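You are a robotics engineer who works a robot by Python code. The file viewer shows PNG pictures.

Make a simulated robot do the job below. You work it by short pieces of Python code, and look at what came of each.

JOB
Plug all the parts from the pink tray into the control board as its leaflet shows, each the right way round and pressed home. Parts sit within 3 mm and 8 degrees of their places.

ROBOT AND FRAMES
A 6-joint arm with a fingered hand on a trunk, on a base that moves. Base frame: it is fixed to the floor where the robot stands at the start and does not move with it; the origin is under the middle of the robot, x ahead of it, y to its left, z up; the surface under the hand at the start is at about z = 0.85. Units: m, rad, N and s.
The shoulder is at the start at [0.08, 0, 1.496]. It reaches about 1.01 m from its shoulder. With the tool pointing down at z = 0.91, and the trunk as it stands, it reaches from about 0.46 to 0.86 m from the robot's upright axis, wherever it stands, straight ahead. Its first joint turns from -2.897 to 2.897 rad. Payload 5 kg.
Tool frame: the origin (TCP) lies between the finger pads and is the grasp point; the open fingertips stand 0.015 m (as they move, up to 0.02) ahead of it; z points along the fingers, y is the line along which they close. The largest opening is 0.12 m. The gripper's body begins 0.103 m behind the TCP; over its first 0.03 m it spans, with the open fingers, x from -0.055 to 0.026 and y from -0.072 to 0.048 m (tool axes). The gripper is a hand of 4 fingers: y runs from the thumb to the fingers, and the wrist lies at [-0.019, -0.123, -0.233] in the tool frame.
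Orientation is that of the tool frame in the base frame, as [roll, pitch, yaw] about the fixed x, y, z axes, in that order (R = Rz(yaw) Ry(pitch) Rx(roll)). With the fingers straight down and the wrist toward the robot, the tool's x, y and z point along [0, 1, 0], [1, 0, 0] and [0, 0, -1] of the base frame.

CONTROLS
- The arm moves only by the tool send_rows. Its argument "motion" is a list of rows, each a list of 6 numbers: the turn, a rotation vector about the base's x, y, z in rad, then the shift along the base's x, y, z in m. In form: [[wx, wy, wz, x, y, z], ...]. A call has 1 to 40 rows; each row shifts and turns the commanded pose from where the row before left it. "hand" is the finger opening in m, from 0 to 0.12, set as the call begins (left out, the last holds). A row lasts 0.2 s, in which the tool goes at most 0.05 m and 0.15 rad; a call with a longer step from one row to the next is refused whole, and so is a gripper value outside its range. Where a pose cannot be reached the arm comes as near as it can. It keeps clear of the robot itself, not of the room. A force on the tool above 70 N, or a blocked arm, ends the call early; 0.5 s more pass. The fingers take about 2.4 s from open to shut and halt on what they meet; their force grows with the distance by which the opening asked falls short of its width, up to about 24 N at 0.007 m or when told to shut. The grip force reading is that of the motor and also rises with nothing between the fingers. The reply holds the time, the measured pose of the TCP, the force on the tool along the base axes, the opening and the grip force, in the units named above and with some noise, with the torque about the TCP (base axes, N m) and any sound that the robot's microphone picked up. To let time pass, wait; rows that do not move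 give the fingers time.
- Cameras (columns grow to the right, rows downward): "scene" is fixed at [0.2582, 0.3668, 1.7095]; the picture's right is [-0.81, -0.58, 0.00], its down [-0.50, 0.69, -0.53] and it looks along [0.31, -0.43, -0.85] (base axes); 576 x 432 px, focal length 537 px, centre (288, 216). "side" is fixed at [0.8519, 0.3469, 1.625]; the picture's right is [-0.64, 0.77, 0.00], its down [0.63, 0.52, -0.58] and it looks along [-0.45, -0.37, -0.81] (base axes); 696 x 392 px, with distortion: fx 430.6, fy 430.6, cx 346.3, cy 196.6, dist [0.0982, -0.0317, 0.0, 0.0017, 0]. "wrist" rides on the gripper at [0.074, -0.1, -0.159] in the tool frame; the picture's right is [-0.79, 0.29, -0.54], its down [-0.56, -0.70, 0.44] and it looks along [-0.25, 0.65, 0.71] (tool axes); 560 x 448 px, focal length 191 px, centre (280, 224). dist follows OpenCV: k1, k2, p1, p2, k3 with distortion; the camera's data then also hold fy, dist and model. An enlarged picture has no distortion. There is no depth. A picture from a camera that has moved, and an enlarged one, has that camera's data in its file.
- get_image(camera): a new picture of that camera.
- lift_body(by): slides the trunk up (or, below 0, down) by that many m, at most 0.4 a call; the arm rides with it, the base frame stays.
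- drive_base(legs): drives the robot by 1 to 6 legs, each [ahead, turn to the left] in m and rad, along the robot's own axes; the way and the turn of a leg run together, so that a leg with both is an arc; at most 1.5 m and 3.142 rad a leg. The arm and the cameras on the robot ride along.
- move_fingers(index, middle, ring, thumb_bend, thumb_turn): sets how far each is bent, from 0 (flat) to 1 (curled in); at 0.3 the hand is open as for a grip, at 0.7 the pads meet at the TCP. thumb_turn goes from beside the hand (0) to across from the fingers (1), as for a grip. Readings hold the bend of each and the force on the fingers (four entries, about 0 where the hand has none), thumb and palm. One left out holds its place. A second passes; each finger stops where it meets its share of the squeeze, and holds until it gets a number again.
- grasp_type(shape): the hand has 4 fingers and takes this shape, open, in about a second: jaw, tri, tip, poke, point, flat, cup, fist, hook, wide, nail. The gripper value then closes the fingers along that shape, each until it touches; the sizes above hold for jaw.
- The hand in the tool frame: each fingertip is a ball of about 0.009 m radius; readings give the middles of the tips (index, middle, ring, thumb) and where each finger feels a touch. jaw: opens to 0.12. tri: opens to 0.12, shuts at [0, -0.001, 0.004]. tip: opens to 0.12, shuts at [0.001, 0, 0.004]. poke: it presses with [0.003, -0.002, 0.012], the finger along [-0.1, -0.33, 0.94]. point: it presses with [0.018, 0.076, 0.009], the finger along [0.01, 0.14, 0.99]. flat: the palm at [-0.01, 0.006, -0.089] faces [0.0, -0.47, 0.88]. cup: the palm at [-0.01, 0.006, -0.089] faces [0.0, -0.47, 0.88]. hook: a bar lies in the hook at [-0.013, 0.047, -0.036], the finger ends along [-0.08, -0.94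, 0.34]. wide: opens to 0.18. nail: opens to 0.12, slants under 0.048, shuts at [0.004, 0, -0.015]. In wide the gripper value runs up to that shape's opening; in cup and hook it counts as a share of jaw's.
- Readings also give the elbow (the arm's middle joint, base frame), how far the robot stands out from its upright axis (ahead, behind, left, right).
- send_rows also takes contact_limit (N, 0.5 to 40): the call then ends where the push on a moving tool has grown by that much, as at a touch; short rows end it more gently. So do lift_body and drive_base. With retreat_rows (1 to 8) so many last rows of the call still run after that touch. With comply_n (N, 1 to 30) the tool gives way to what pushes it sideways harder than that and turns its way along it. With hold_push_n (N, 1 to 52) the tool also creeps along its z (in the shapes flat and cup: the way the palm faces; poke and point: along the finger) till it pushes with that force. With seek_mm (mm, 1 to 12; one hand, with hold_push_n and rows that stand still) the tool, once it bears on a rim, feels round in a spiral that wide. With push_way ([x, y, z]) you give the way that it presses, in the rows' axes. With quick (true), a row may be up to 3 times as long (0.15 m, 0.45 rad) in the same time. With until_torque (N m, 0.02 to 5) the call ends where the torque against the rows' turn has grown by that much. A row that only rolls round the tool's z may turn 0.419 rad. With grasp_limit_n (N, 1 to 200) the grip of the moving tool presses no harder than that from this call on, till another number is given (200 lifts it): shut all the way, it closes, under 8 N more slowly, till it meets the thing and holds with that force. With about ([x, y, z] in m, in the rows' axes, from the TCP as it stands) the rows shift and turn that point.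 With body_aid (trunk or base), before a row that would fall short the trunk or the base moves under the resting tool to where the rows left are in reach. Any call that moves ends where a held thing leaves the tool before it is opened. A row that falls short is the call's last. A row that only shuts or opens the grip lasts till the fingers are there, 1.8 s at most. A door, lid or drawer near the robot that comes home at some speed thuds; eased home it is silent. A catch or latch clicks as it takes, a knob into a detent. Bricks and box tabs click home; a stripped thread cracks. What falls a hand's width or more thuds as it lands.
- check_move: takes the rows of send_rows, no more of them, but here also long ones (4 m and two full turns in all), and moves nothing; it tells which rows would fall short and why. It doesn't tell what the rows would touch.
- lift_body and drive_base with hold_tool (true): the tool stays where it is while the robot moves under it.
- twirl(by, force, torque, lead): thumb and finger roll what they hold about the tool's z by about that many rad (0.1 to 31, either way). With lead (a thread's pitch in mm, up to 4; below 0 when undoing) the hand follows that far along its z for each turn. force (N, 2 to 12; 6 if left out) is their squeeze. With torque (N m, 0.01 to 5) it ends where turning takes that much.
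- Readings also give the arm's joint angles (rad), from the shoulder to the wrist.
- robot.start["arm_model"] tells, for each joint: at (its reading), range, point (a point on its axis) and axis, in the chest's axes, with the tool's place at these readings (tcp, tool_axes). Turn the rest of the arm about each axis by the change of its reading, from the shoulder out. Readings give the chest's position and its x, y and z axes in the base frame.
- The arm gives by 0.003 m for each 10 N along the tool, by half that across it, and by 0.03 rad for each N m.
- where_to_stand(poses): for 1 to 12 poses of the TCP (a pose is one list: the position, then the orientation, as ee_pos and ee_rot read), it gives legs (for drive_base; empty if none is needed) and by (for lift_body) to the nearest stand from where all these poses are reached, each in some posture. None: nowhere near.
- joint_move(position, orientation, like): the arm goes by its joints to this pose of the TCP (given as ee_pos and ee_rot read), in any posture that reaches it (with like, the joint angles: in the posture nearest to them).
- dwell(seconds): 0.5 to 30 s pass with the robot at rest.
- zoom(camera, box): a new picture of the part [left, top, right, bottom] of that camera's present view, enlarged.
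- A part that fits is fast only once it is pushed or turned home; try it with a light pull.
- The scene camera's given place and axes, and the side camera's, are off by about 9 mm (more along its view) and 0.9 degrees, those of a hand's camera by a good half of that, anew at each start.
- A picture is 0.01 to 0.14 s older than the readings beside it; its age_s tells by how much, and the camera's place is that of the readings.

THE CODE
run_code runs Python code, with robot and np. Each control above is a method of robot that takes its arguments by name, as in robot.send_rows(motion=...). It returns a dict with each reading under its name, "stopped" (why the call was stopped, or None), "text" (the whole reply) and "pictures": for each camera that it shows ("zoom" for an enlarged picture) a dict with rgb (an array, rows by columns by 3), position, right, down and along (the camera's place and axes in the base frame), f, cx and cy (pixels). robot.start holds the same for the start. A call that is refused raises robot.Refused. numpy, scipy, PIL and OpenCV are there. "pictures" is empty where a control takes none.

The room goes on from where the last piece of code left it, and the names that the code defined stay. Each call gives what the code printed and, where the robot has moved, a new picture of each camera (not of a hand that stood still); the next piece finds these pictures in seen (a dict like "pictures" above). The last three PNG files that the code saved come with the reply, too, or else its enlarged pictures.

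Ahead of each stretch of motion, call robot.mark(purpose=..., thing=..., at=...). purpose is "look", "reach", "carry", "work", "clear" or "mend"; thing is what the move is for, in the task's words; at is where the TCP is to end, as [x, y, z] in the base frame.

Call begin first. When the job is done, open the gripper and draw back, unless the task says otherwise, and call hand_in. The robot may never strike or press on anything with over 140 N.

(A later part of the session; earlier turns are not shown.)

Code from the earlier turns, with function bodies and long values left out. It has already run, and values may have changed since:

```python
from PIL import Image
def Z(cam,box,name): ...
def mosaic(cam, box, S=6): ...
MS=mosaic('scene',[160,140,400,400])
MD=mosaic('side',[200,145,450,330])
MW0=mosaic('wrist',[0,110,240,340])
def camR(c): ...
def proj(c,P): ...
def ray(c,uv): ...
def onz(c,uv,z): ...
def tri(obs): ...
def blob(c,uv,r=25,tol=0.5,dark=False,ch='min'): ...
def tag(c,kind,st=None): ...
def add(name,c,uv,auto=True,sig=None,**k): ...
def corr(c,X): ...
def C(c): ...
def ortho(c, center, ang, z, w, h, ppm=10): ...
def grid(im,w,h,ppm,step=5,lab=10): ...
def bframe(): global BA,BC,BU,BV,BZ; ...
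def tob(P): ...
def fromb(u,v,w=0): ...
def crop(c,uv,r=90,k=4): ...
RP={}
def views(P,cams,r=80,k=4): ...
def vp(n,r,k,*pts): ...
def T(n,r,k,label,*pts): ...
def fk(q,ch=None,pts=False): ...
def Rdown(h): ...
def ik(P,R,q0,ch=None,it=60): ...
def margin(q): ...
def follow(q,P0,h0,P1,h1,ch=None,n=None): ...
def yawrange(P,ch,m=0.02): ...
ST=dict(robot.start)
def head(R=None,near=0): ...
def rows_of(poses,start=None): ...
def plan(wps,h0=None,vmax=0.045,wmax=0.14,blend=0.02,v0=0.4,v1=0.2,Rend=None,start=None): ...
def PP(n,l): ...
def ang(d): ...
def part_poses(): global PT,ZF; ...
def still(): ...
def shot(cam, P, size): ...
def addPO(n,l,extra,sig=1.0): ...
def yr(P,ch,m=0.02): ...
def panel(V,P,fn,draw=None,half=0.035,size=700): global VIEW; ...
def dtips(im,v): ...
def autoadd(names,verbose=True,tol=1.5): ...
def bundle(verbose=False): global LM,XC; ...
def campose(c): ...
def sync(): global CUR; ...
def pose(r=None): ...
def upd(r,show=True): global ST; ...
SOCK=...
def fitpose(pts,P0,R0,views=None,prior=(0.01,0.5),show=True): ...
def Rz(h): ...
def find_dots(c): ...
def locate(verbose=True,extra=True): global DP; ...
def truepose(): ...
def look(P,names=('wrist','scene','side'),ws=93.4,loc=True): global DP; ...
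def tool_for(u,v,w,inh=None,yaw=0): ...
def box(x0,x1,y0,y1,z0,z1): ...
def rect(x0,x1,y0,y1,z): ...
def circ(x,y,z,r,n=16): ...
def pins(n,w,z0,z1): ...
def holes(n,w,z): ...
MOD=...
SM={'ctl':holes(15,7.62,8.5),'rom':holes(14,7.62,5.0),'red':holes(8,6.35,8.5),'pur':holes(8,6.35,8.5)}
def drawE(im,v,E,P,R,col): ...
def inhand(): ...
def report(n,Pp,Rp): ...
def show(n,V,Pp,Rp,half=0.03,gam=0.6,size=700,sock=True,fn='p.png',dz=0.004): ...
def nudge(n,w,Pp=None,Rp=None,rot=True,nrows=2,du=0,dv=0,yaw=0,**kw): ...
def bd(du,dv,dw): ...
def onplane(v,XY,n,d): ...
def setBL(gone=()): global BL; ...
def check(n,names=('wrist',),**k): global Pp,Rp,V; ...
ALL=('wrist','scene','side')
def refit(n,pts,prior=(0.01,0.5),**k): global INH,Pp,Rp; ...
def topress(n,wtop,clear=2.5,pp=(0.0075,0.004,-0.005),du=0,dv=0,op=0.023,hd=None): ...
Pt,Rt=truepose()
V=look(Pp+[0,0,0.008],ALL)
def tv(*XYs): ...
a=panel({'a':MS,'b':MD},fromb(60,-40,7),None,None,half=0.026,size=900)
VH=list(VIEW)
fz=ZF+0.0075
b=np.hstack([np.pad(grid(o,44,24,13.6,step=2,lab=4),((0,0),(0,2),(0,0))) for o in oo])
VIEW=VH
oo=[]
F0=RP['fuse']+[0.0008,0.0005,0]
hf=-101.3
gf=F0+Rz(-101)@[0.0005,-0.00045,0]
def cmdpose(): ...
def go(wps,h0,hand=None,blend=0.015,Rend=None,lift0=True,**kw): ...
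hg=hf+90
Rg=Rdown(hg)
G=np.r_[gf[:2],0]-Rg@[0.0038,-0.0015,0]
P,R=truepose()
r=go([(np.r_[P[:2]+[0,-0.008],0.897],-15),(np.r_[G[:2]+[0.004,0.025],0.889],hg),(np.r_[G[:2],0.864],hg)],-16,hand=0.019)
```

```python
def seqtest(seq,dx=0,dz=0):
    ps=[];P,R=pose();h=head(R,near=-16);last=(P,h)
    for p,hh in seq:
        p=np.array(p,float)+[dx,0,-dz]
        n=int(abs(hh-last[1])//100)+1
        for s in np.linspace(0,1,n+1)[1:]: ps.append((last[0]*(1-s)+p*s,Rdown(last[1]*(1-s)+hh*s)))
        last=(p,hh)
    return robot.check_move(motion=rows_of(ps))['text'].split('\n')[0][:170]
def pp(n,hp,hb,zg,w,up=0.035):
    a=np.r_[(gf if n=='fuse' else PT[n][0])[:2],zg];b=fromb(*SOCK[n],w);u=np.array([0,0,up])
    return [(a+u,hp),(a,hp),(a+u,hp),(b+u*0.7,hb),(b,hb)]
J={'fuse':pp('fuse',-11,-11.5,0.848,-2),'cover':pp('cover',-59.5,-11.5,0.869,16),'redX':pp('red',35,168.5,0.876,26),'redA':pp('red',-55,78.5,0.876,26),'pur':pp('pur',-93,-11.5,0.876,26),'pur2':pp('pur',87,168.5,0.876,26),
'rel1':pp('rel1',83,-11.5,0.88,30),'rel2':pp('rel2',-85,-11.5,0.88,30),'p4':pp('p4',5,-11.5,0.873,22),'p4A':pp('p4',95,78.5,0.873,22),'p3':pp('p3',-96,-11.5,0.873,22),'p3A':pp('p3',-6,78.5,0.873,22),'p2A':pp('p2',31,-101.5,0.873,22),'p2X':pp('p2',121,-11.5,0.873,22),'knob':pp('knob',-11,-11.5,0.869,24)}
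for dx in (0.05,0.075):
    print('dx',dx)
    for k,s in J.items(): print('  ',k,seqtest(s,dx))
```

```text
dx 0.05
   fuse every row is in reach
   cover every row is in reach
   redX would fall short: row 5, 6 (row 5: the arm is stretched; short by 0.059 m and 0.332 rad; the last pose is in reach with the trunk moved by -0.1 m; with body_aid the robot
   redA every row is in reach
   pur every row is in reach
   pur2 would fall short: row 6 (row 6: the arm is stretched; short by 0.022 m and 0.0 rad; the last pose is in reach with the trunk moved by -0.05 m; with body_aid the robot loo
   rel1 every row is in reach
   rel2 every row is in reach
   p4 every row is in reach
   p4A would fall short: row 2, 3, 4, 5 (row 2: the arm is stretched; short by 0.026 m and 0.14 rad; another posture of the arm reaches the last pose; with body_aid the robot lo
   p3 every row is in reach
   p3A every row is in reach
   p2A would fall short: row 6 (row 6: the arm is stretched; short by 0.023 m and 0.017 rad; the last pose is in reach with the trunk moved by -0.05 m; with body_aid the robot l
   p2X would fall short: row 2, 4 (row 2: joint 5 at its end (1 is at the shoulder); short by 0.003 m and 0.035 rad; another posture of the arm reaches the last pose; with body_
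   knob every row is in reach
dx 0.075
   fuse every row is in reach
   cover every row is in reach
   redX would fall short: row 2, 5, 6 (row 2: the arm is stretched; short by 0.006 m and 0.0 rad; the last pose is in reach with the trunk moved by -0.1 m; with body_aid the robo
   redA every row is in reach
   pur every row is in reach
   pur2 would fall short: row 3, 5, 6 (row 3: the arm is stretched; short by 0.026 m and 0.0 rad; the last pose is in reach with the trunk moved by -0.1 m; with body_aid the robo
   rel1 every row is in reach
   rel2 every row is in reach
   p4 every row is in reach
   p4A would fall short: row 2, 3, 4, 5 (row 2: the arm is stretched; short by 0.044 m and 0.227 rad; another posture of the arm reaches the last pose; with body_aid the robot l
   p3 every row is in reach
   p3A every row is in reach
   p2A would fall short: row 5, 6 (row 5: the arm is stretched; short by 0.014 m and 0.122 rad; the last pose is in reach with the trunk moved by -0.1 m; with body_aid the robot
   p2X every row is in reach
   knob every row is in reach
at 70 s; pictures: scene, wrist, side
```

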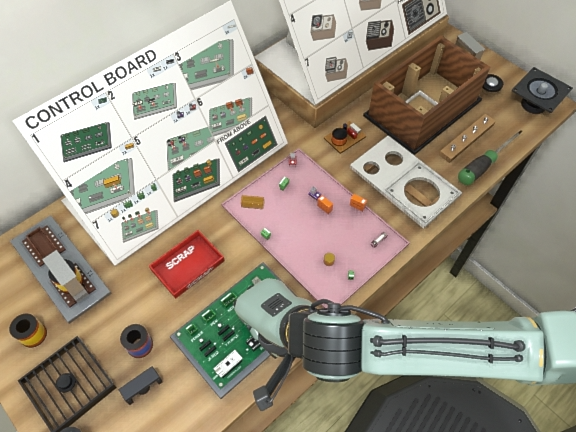

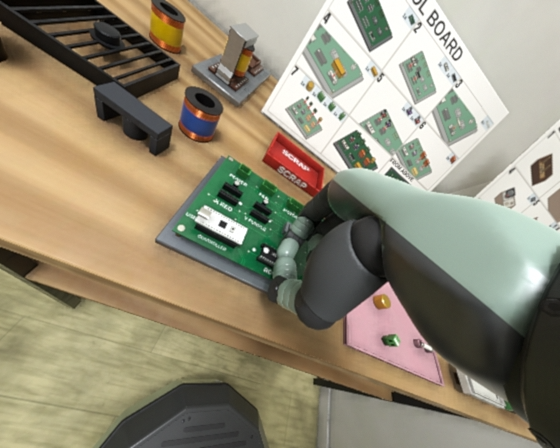

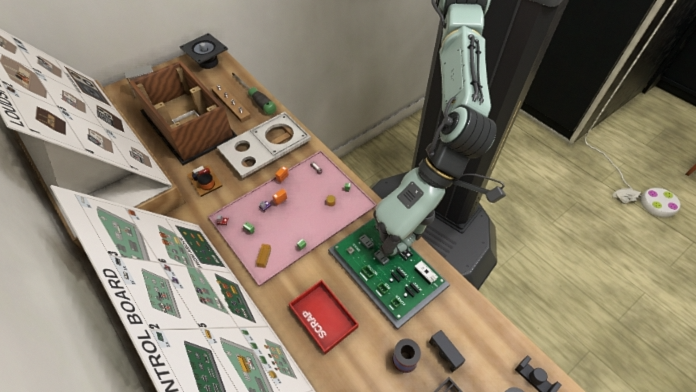

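```python
for dx,dz in ((0.045,-0.03),(0.05,-0.05),(0.06,-0.06)):
    print('dx',dx,'dz',dz)
    for k,s in J.items():
        t=seqtest(s,dx,dz)
        if 'every' not in t: print('  ',k,t[:130])
```

```text
dx 0.045 dz -0.03
   fuse would fall short: row 1, 2, 3, 4 (row 1: the arm would meet the robot's body; short by 0.167 m and 0.07 rad; another posture of th
   redX would fall short: row 6 (row 6: the arm is stretched; short by 0.014 m and 0.0 rad; the last pose is in reach with the trunk moved
   p4A would fall short: row 2, 3, 4 (row 2: the arm is stretched; short by 0.011 m and 0.052 rad; another posture of the arm reaches the
   p2X would fall short: row 2, 4, 5 (row 2: joint 5 at its end (1 is at the shoulder); short by 0.016 m and 0.209 rad; another posture o
dx 0.05 dz -0.05
   fuse would fall short: row 1, 2, 3, 4 (row 1: the arm would meet the robot's body; short by 0.162 m and 0.052 rad; another posture of t
   pur2 would fall short: row 5 (row 5: joint 5 at its end (1 is at the shoulder); short by 0.095 m and 0.419 rad; another posture of the 
   p4A would fall short: row 2, 3, 4 (row 2: the arm is stretched; short by 0.005 m and 0.017 rad; another posture of the arm reaches the
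   p2X would fall short: row 2, 3, 4, 5 (row 2: joint 5 at its end (1 is at the shoulder); short by 0.023 m and 0.279 rad; another postur
dx 0.06 dz -0.06
   redX would fall short: row 6 (row 6: the arm is stretched; short by 0.009 m and 0.0 rad; the last pose is in reach with the trunk moved
   pur2 would fall short: row 5 (row 5: joint 5 at its end (1 is at the shoulder); short by 0.108 m and 0.471 rad; another posture of the 
   p4A would fall short: row 2, 3, 4 (row 2: the arm is stretched; short by 0.008 m and 0.035 rad; another posture of the arm reaches the
   p2X would fall short: row 2, 3, 4, 5 (row 2: joint 5 at its end (1 is at the shoulder); short by 0.025 m and 0.297 rad; another postur
at 70 s; pictures: scene, wrist, side
```

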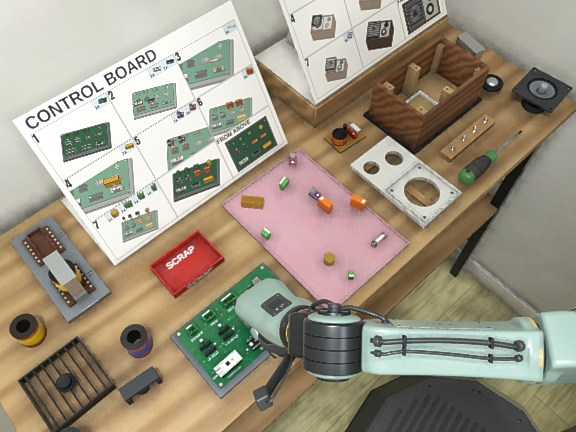

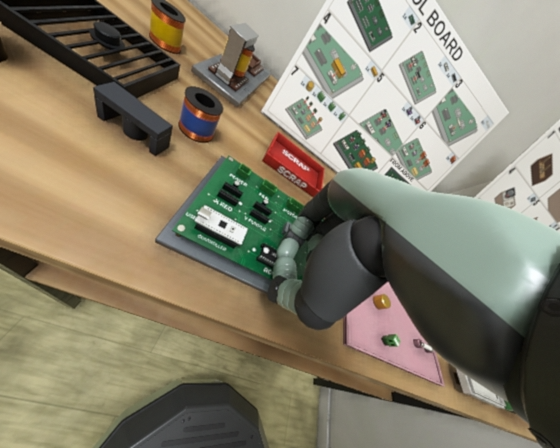

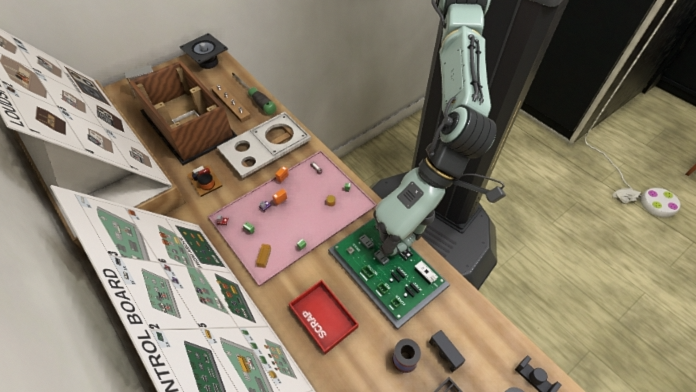

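```python
robot.mark(purpose='reach',thing='fuse',at=[float(G[0]),float(G[1]),0.848])
P,R=truepose()
r=go([(np.r_[P[:2],0.897],-15)],-16,hand=0.019)
r=upd(robot.drive_base(legs=[[-0.053,0]]));print(r['robot x, y, heading'])
locate();P,R=truepose()
r=go([(np.array([0.424,0.02,0.895]),hg),(np.r_[G[:2]+[0.003,0.022],0.886],hg),(np.r_[G[:2],0.864],hg)],-16,blend=0.04)
MOD['fuse']=[((-16,y,z),(16,y,z)) for y,z in ((3.15,0),(-3.15,0),(0,3.15))]+[((x,3.15*np.cos(a),3.15*np.sin(a)),(x,3.15*np.cos(a+np.pi/8),3.15*np.sin(a+np.pi/8))) for x in (-16,-9.6,9.6,16) for a in np.arange(16)*np.pi/8]
SM['fuse']=rect(10,16.4,-5.3,5.3,13)+rect(-16.4,-10,-5.3,5.3,13)
V=look(gf,ALL);show('fuse',V,gf,Rz(hf),size=660,half=0.03,sock=False)
Pt,Rt=truepose();print(r['fingertips'],Rt.T@(gf-Pt)*1000)
```

```text
3 rows every row is in reach
t 70.7 P [0.4574 0.1577 0.8956] ee-P [ 0.4 -1.6  0.9] head -15.03 tilt [-0.38 -0.01] F [0.6, -0.2, 0.0] M [-0.03, -0.02, 0.02] open 0.0173 grip 0.1 ff [0.1, 0.0, 0.0, 0.0, 0.0, 0.0] stopped None []
t 72.2 P [0.4054 0.1575 0.8948] ee-P [-0.3 -0.3  1.3] head -14.97 tilt [-0.44 -0.1 ] F [-1.5, -0.1, 0.2] M [0.01, 0.05, -0.05] open 0.0181 grip 0.3 ff [0.0, 0.1, 0.1, 0.1, 0.0, 0.1] stopped None []
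[-0.0536, -0.0022, -0.001]
locate n 14 median px 0.15 bad 1 dpose [-1.9 -0.7 -0.3 -0.4 -1.7  1.3]
10 rows every row is in reach
t 74.6 P [ 0.4067 -0.1249  0.8635] ee-P [ 0.2 -0.6  0.7] head -11.30 tilt [0.07 0.03] F [0.1, -0.6, 0.7] M [0.04, -0.02, -0.02] open 0.0181 grip 0.0 ff [0.0, 0.1, 0.1, 0.0, 0.0, 0.0] stopped None []
locate n 7 median px 0.25 bad 0 dpose [-0.7 -0.1 -0.4  0.5 -1.2  0.7]
[[0.004, 0.0186, -0.0136], [-0.0117, -0.0054, -0.055], [-0.0329, -0.0081, -0.0649], [0.0034, -0.0193, -0.0158]] [ 3.2724 -2.415   2.7419]
at 75 s; pictures: scene, wrist, side, p.png
```

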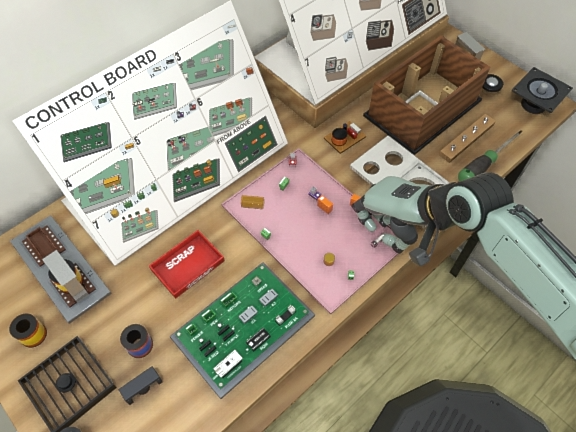

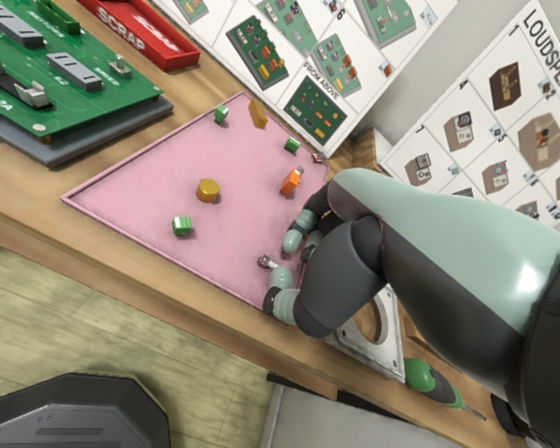

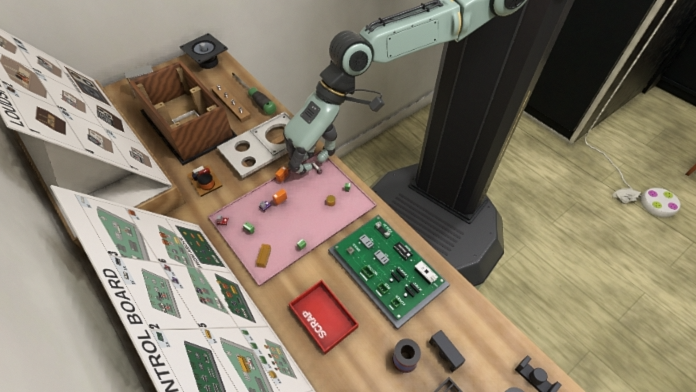

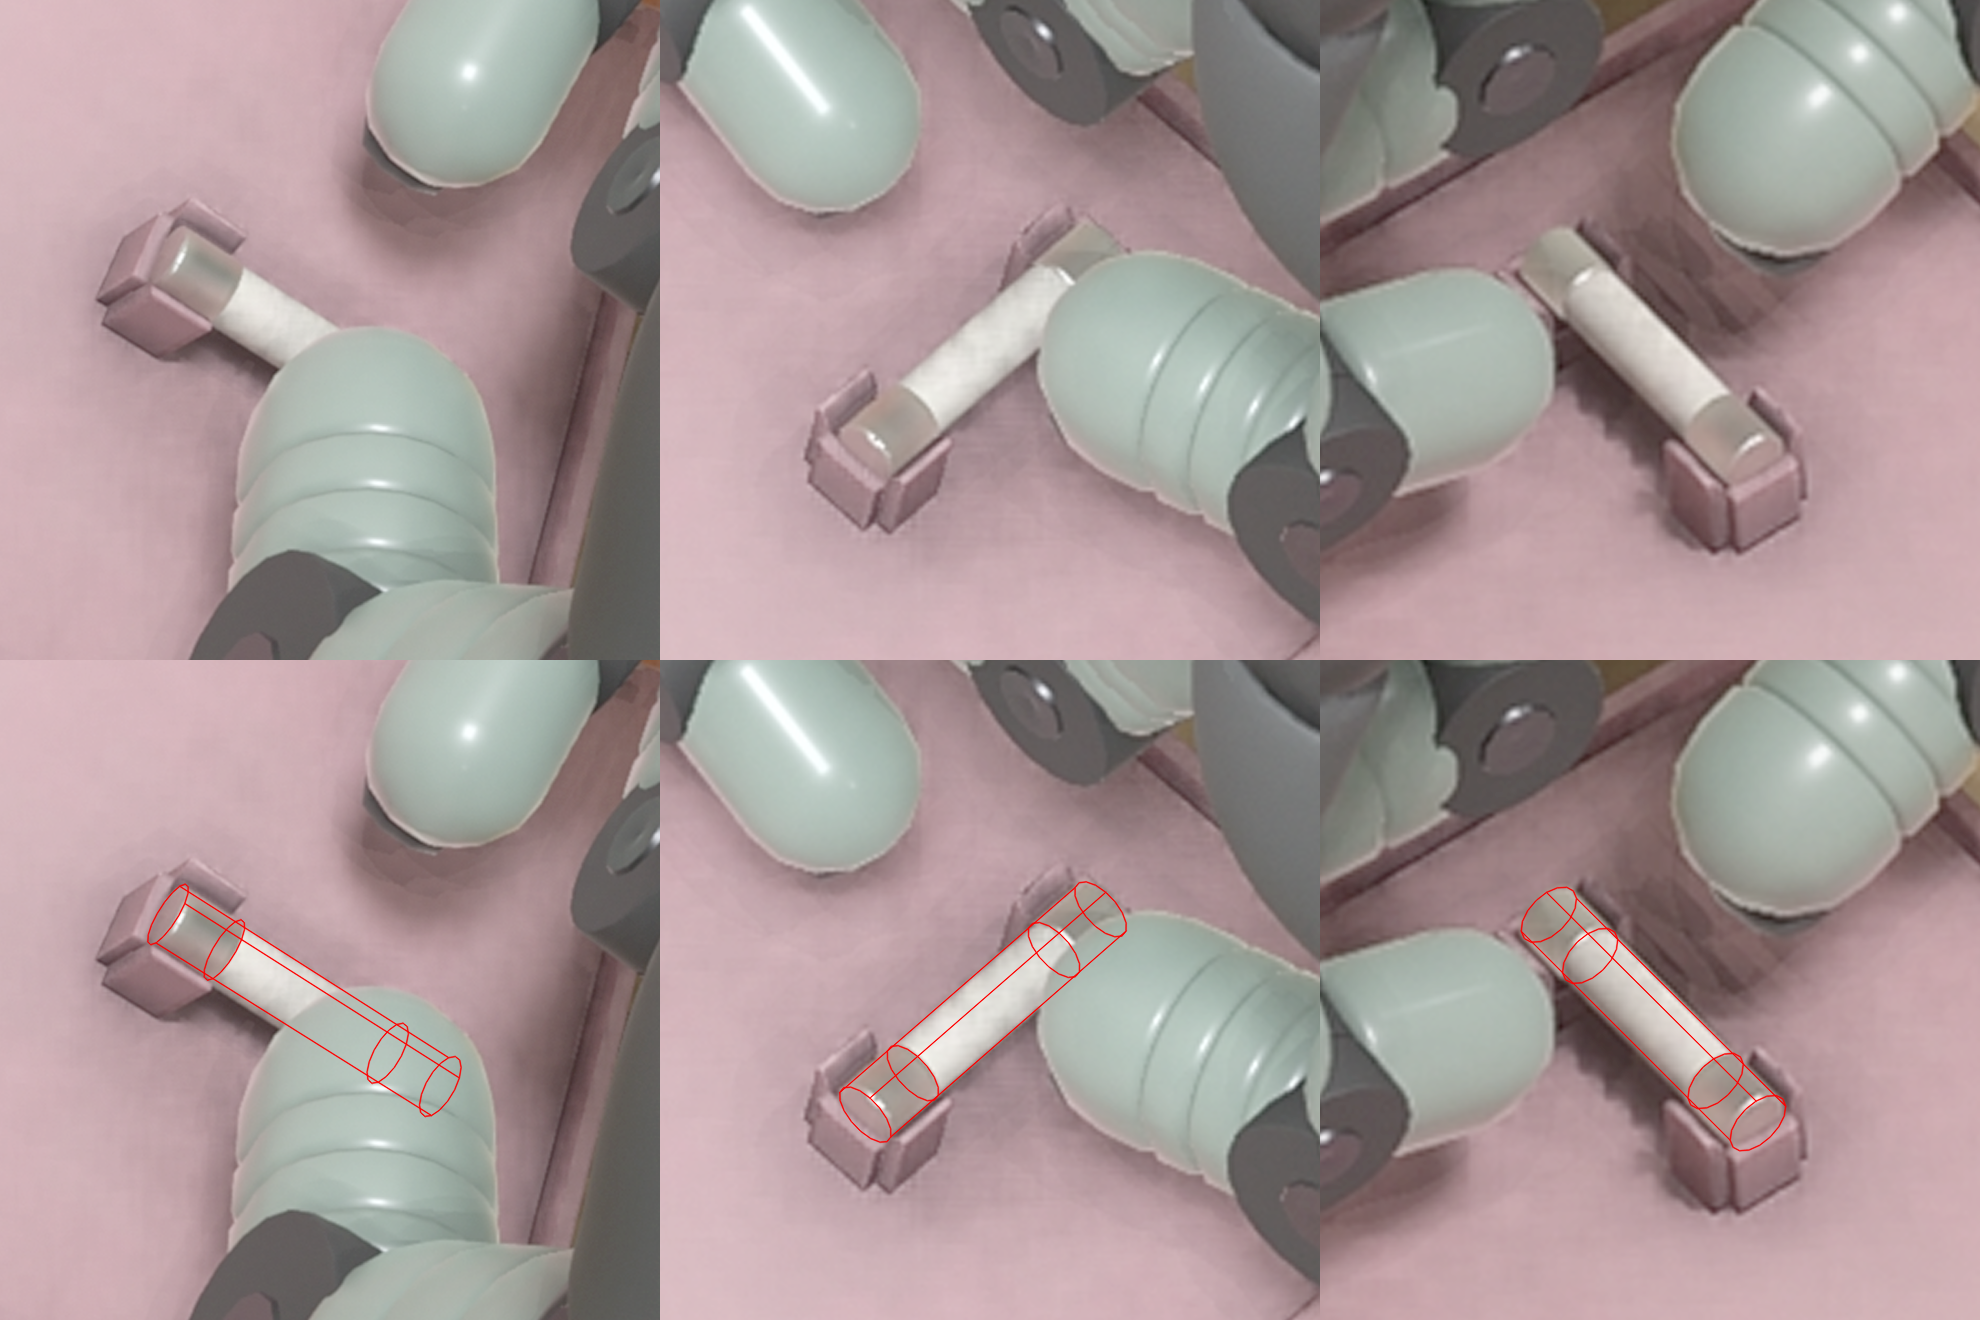

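```python
G=np.r_[gf[:2],0]-Rg@[0.0040,-0.0012,0]
ps=[(np.r_[G[:2],z],Rg) for z in (0.860,0.855,0.8515,0.850,0.849,0.848)]
r=upd(robot.send_rows(motion=rows_of(ps,(Pt,Rt)),contact_limit=2.0))
locate();Pt,Rt=truepose();e=Rt.T@(gf-Pt);print(e*1000)
d=Rt@np.array([e[0]-0.004,e[1]+0.0012,0]);d[2]=0
r=upd(robot.send_rows(motion=[[0,0,0,*(d*0.7)],[0]*6,[0]*6],hand=0.0,grasp_limit_n=5,hold_push_n=2));print(r['fingertips'])
V=look(gf,ALL);show('fuse',V,gf,Rz(hf),size=660,half=0.03,sock=False)
```

```text
t 76.1 P [ 0.4045 -0.1279  0.8489] ee-P [-0.2  1.3 -0.1] head -11.33 tilt [-0.   -0.04] F [-0.5, 0.2, 0.5] M [0.02, 0.02, 0.0] open 0.0181 grip 0.1 ff [0.8, 0.0, 0.0, 0.1, 0.0, 0.0] stopped None ['touch: [[0.0087, 0.0118, -0.0043], -, -, -]']
locate n 6 median px 0.16 bad 0 dpose [ 0.7  0.5  1.5  0.1  0.3 -0.6]
[  5.3505  -0.1674 -13.0858]
t 77.2 P [ 0.405  -0.1265  0.8489] ee-P [ 0.3  0.4 -0.6] head -11.28 tilt [ 0.05 -0.07] F [1.2, 0.8, -0.1] M [-0.01, -0.02, -0.02] open 0.002 grip 4.7 ff [1.8, 0.0, 0.1, 0.0, 1.6, 0.0] stopped None ['mean force: [0.32, -0.02, 1.22]', 'touch: [[0.005, 0.002, -0.0135], -, -, [0.0027, -0.0038, -0.0138]]']
[[0.0049, 0.0101, -0.0149], [-0.0112, -0.0052, -0.056], [-0.033, -0.0081, -0.0657], [0.0023, -0.0136, -0.0164]]
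locate n 6 median px 0.25 bad 0 dpose [ 0.1  0.9 -0.6  0.2  0.2 -0.6]
at 77 s; pictures: scene, wrist, side, p.png
```

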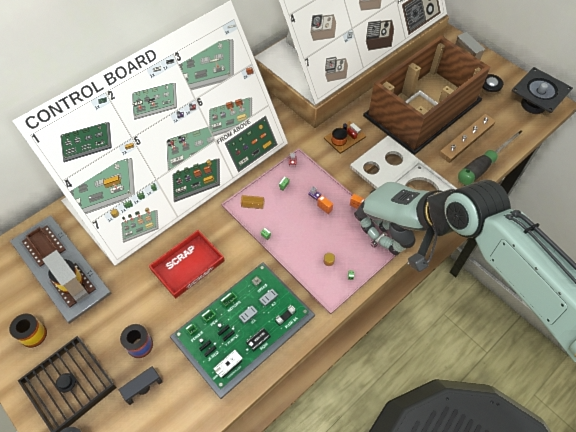

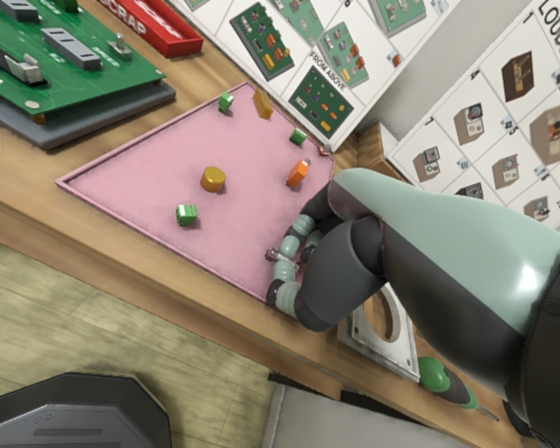

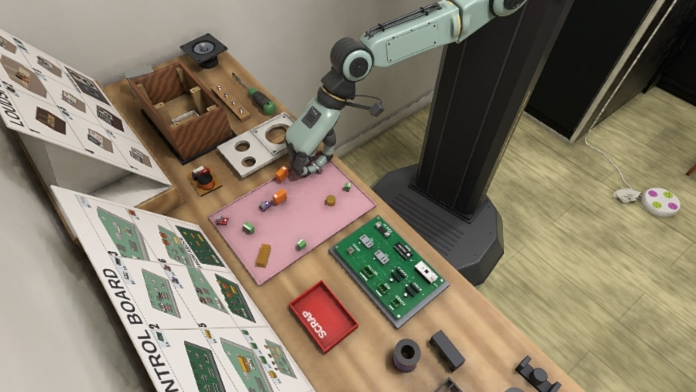

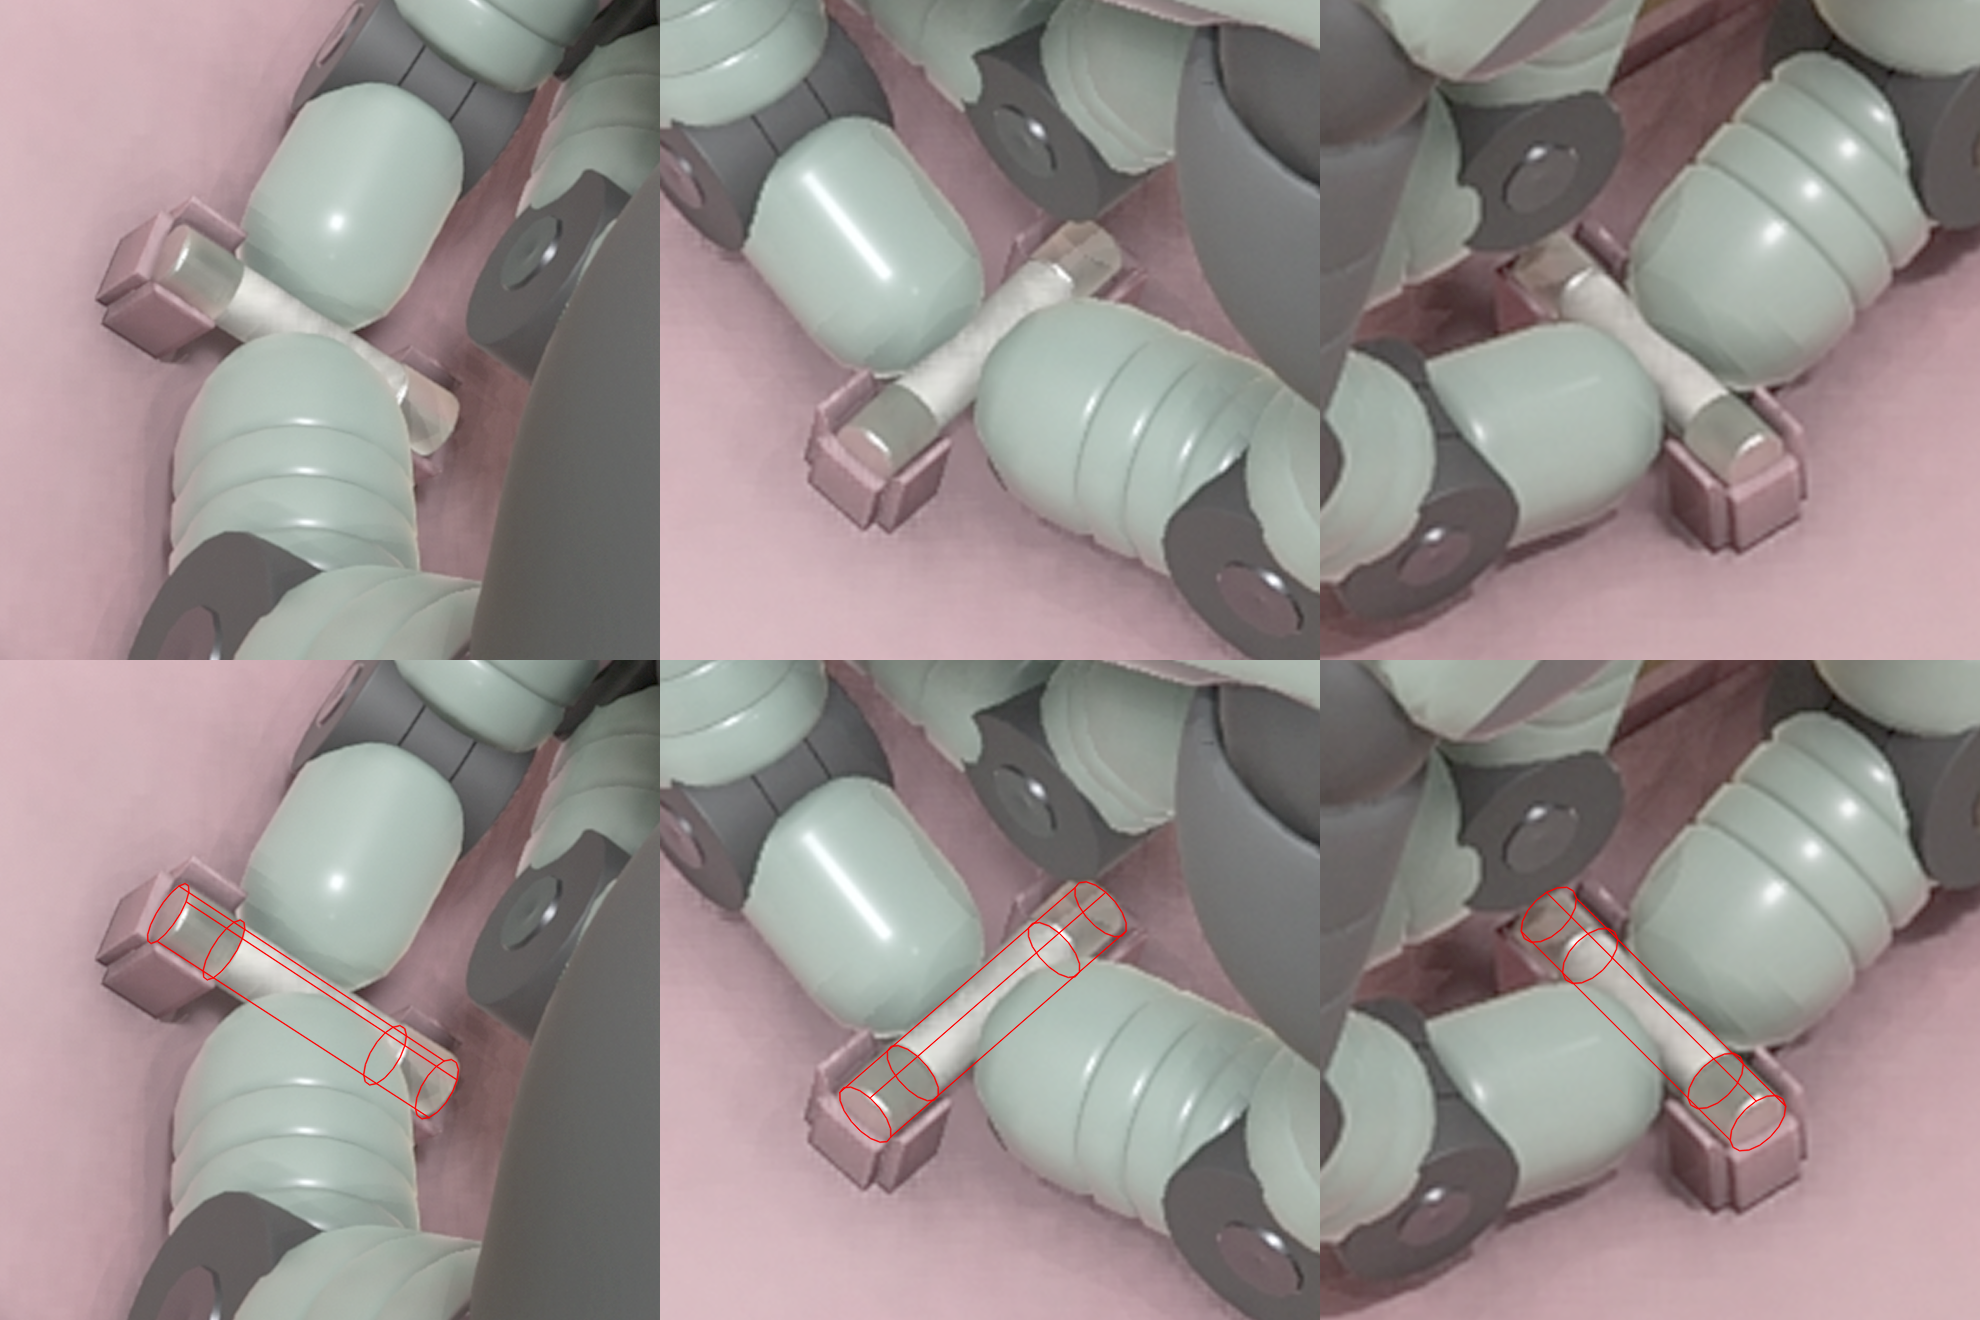

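```python
Pt,Rt=truepose();INH=(Rt.T@(gf-Pt),Rt.T@Rz(hf))
robot.mark(purpose='carry',thing='fuse',at=tool_for(60,-40,11.2)[0].tolist())
r=upd(robot.send_rows(motion=[[0,0,0,0,0,0.001],[0,0,0,0,0,0.004],[0,0,0,0,0,0.008],[0,0,0,0,0,0.008]],hand=0.0,grasp_limit_n=8));print(r['fingertips'])
check('fuse',ALL,half=0.025,dz=0,sock=False)
```

```text
t 78.5 P [ 0.4038 -0.1257  0.8678] ee-P [ 0.7 -0.7  0.9] head -11.35 tilt [-0.08  0.  ] F [-0.1, -0.3, 0.0] M [0.0, 0.01, 0.03] open 0.0013 grip 8.1 ff [5.8, 0.0, 0.1, 0.0, 6.0, 0.1] stopped None ['touch: [[0.0049, 0.0017, -0.0138], -, -, [0.0028, -0.0037, -0.0153]]']
[[0.0053, 0.0079, -0.0155], [-0.0115, -0.0051, -0.069], [-0.0334, -0.0057, -0.0768], [0.0018, -0.012, -0.0172]]
locate n 8 median px 0.30 bad 0 dpose [-1.9 -1.4  0.3  0.5 -0.4  0.8]
fuse du,dv,w (mm) [230.88  -2.29  10.35] roll,pitch,yaw [ 0.  -0.   0.3]
at 78 s; pictures: scene, wrist, side, p.png
```

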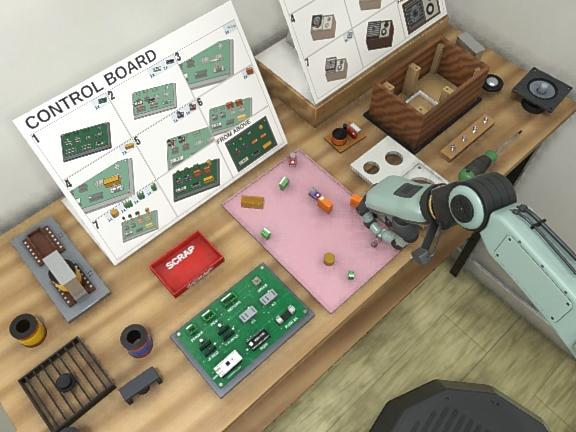

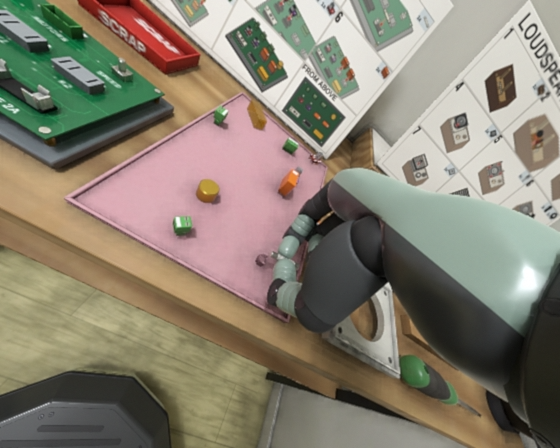

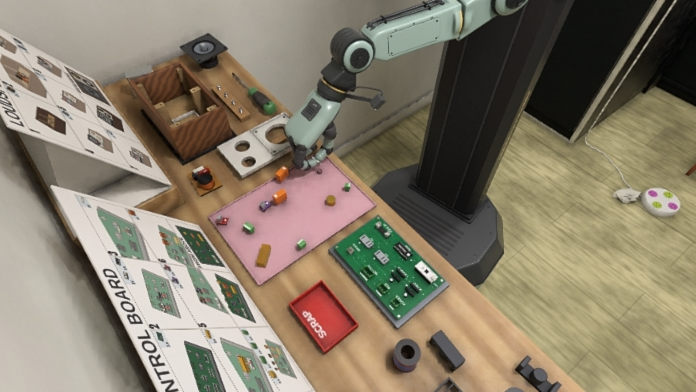

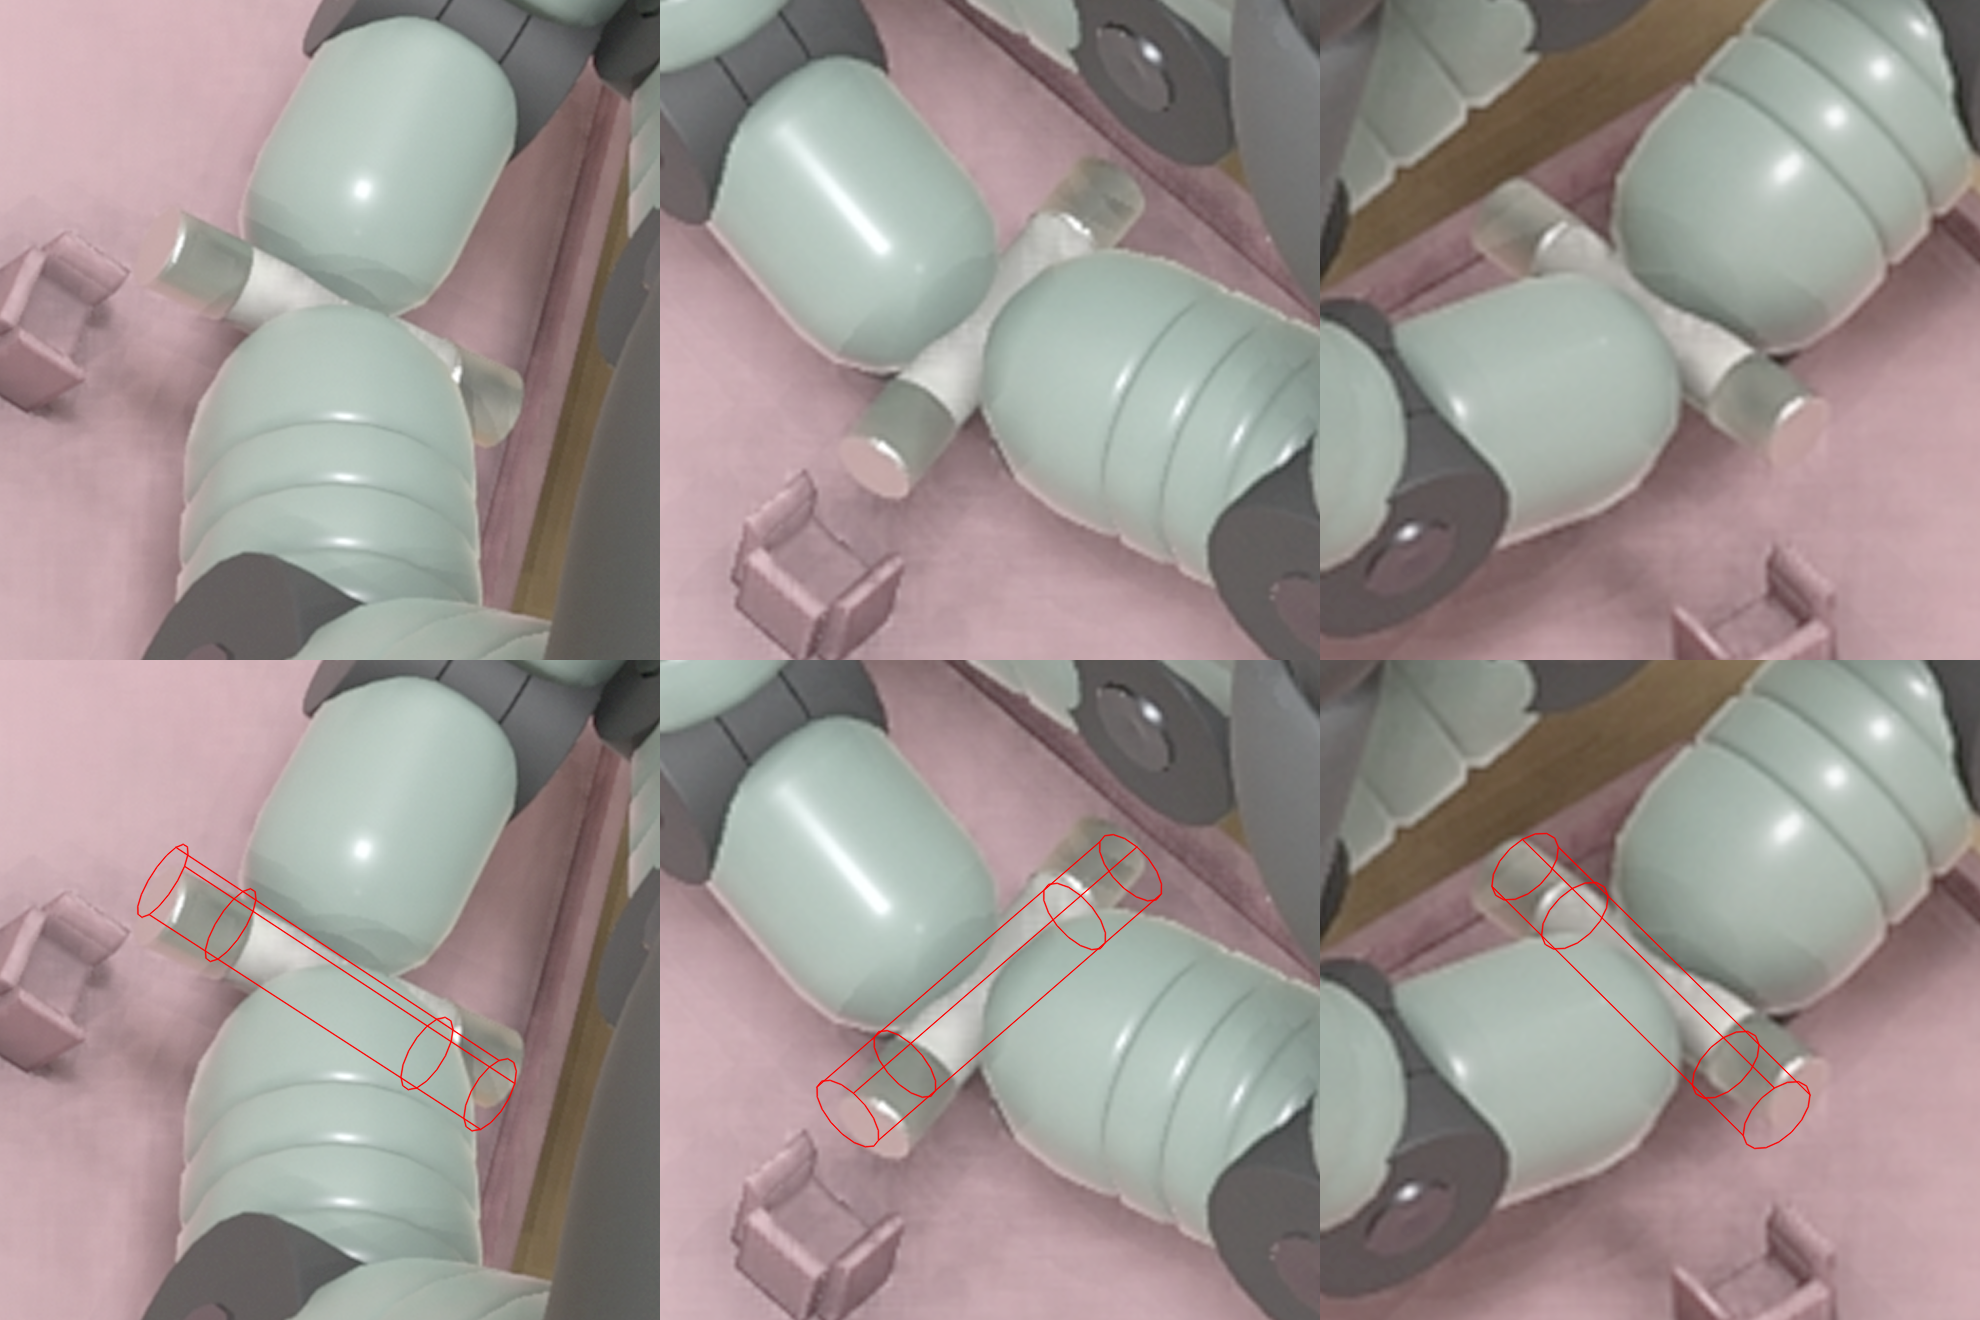

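```python
refit('fuse',[((-16,0,0),(161,248)),((-16,0,0),(874,465)),((-16,0,0),(1797,431)),((16,0,0),(497,406)),((16,0,0),(1110,189)),((16,0,0),(1506,214))],half=0.025,dz=0,sock=False)
Ph,Rh=tool_for(60,-40,19);ht=head(Rh,near=-11);print(Ph,ht,Rh[:,2])
P,R=truepose()
r=go([(np.r_[P[:2]+[0.003,0.015],0.888],-13),(np.r_[Ph[:2]+[-0.002,-0.02],0.890],ht),(Ph,ht)],-11,Rend=Rh)
check('fuse',ALL,half=0.025,dz=-0.003)
```

```text
fit P [ 0.4044 -0.1222  0.8823] rpy [  0.    0.5 -93.3] res [0, -4, 1, 2, 3, 0, 2, 4, 1, -1, -2, 2]
fuse du,dv,w (mm) [230.94  -2.44  11.03] roll,pitch,yaw [0.  0.5 8.3]
INH [  3.8784  -0.6598 -13.7423]
[0.4524 0.0996 0.8766] -19.59655462674958 [-0.0026 -0.0099 -0.9999]
8 rows every row is in reach
t 80.5 P [0.4542 0.1    0.8772] ee-P [-0.1  0.2  0.8] head -19.62 tilt [-0.21 -0.61] F [0.5, 0.1, -0.7] M [-0.01, -0.01, 0.02] open 0.0012 grip 8.1 ff [5.7, 0.1, 0.0, 0.0, 5.8, 0.1] stopped None ['touch: [[0.0056, 0.0018, -0.0143], -, -, [0.0029, -0.0037, -0.0153]]']
locate n 26 median px 0.19 bad 1 dpose [-2.9 -0.5 -0.3  0.3 -0.   0.4]
fuse du,dv,w (mm) [-0.82  1.99 19.99] roll,pitch,yaw [ 0.  -0.2 -0. ]
at 80 s; pictures: scene, wrist, side, p.png
```

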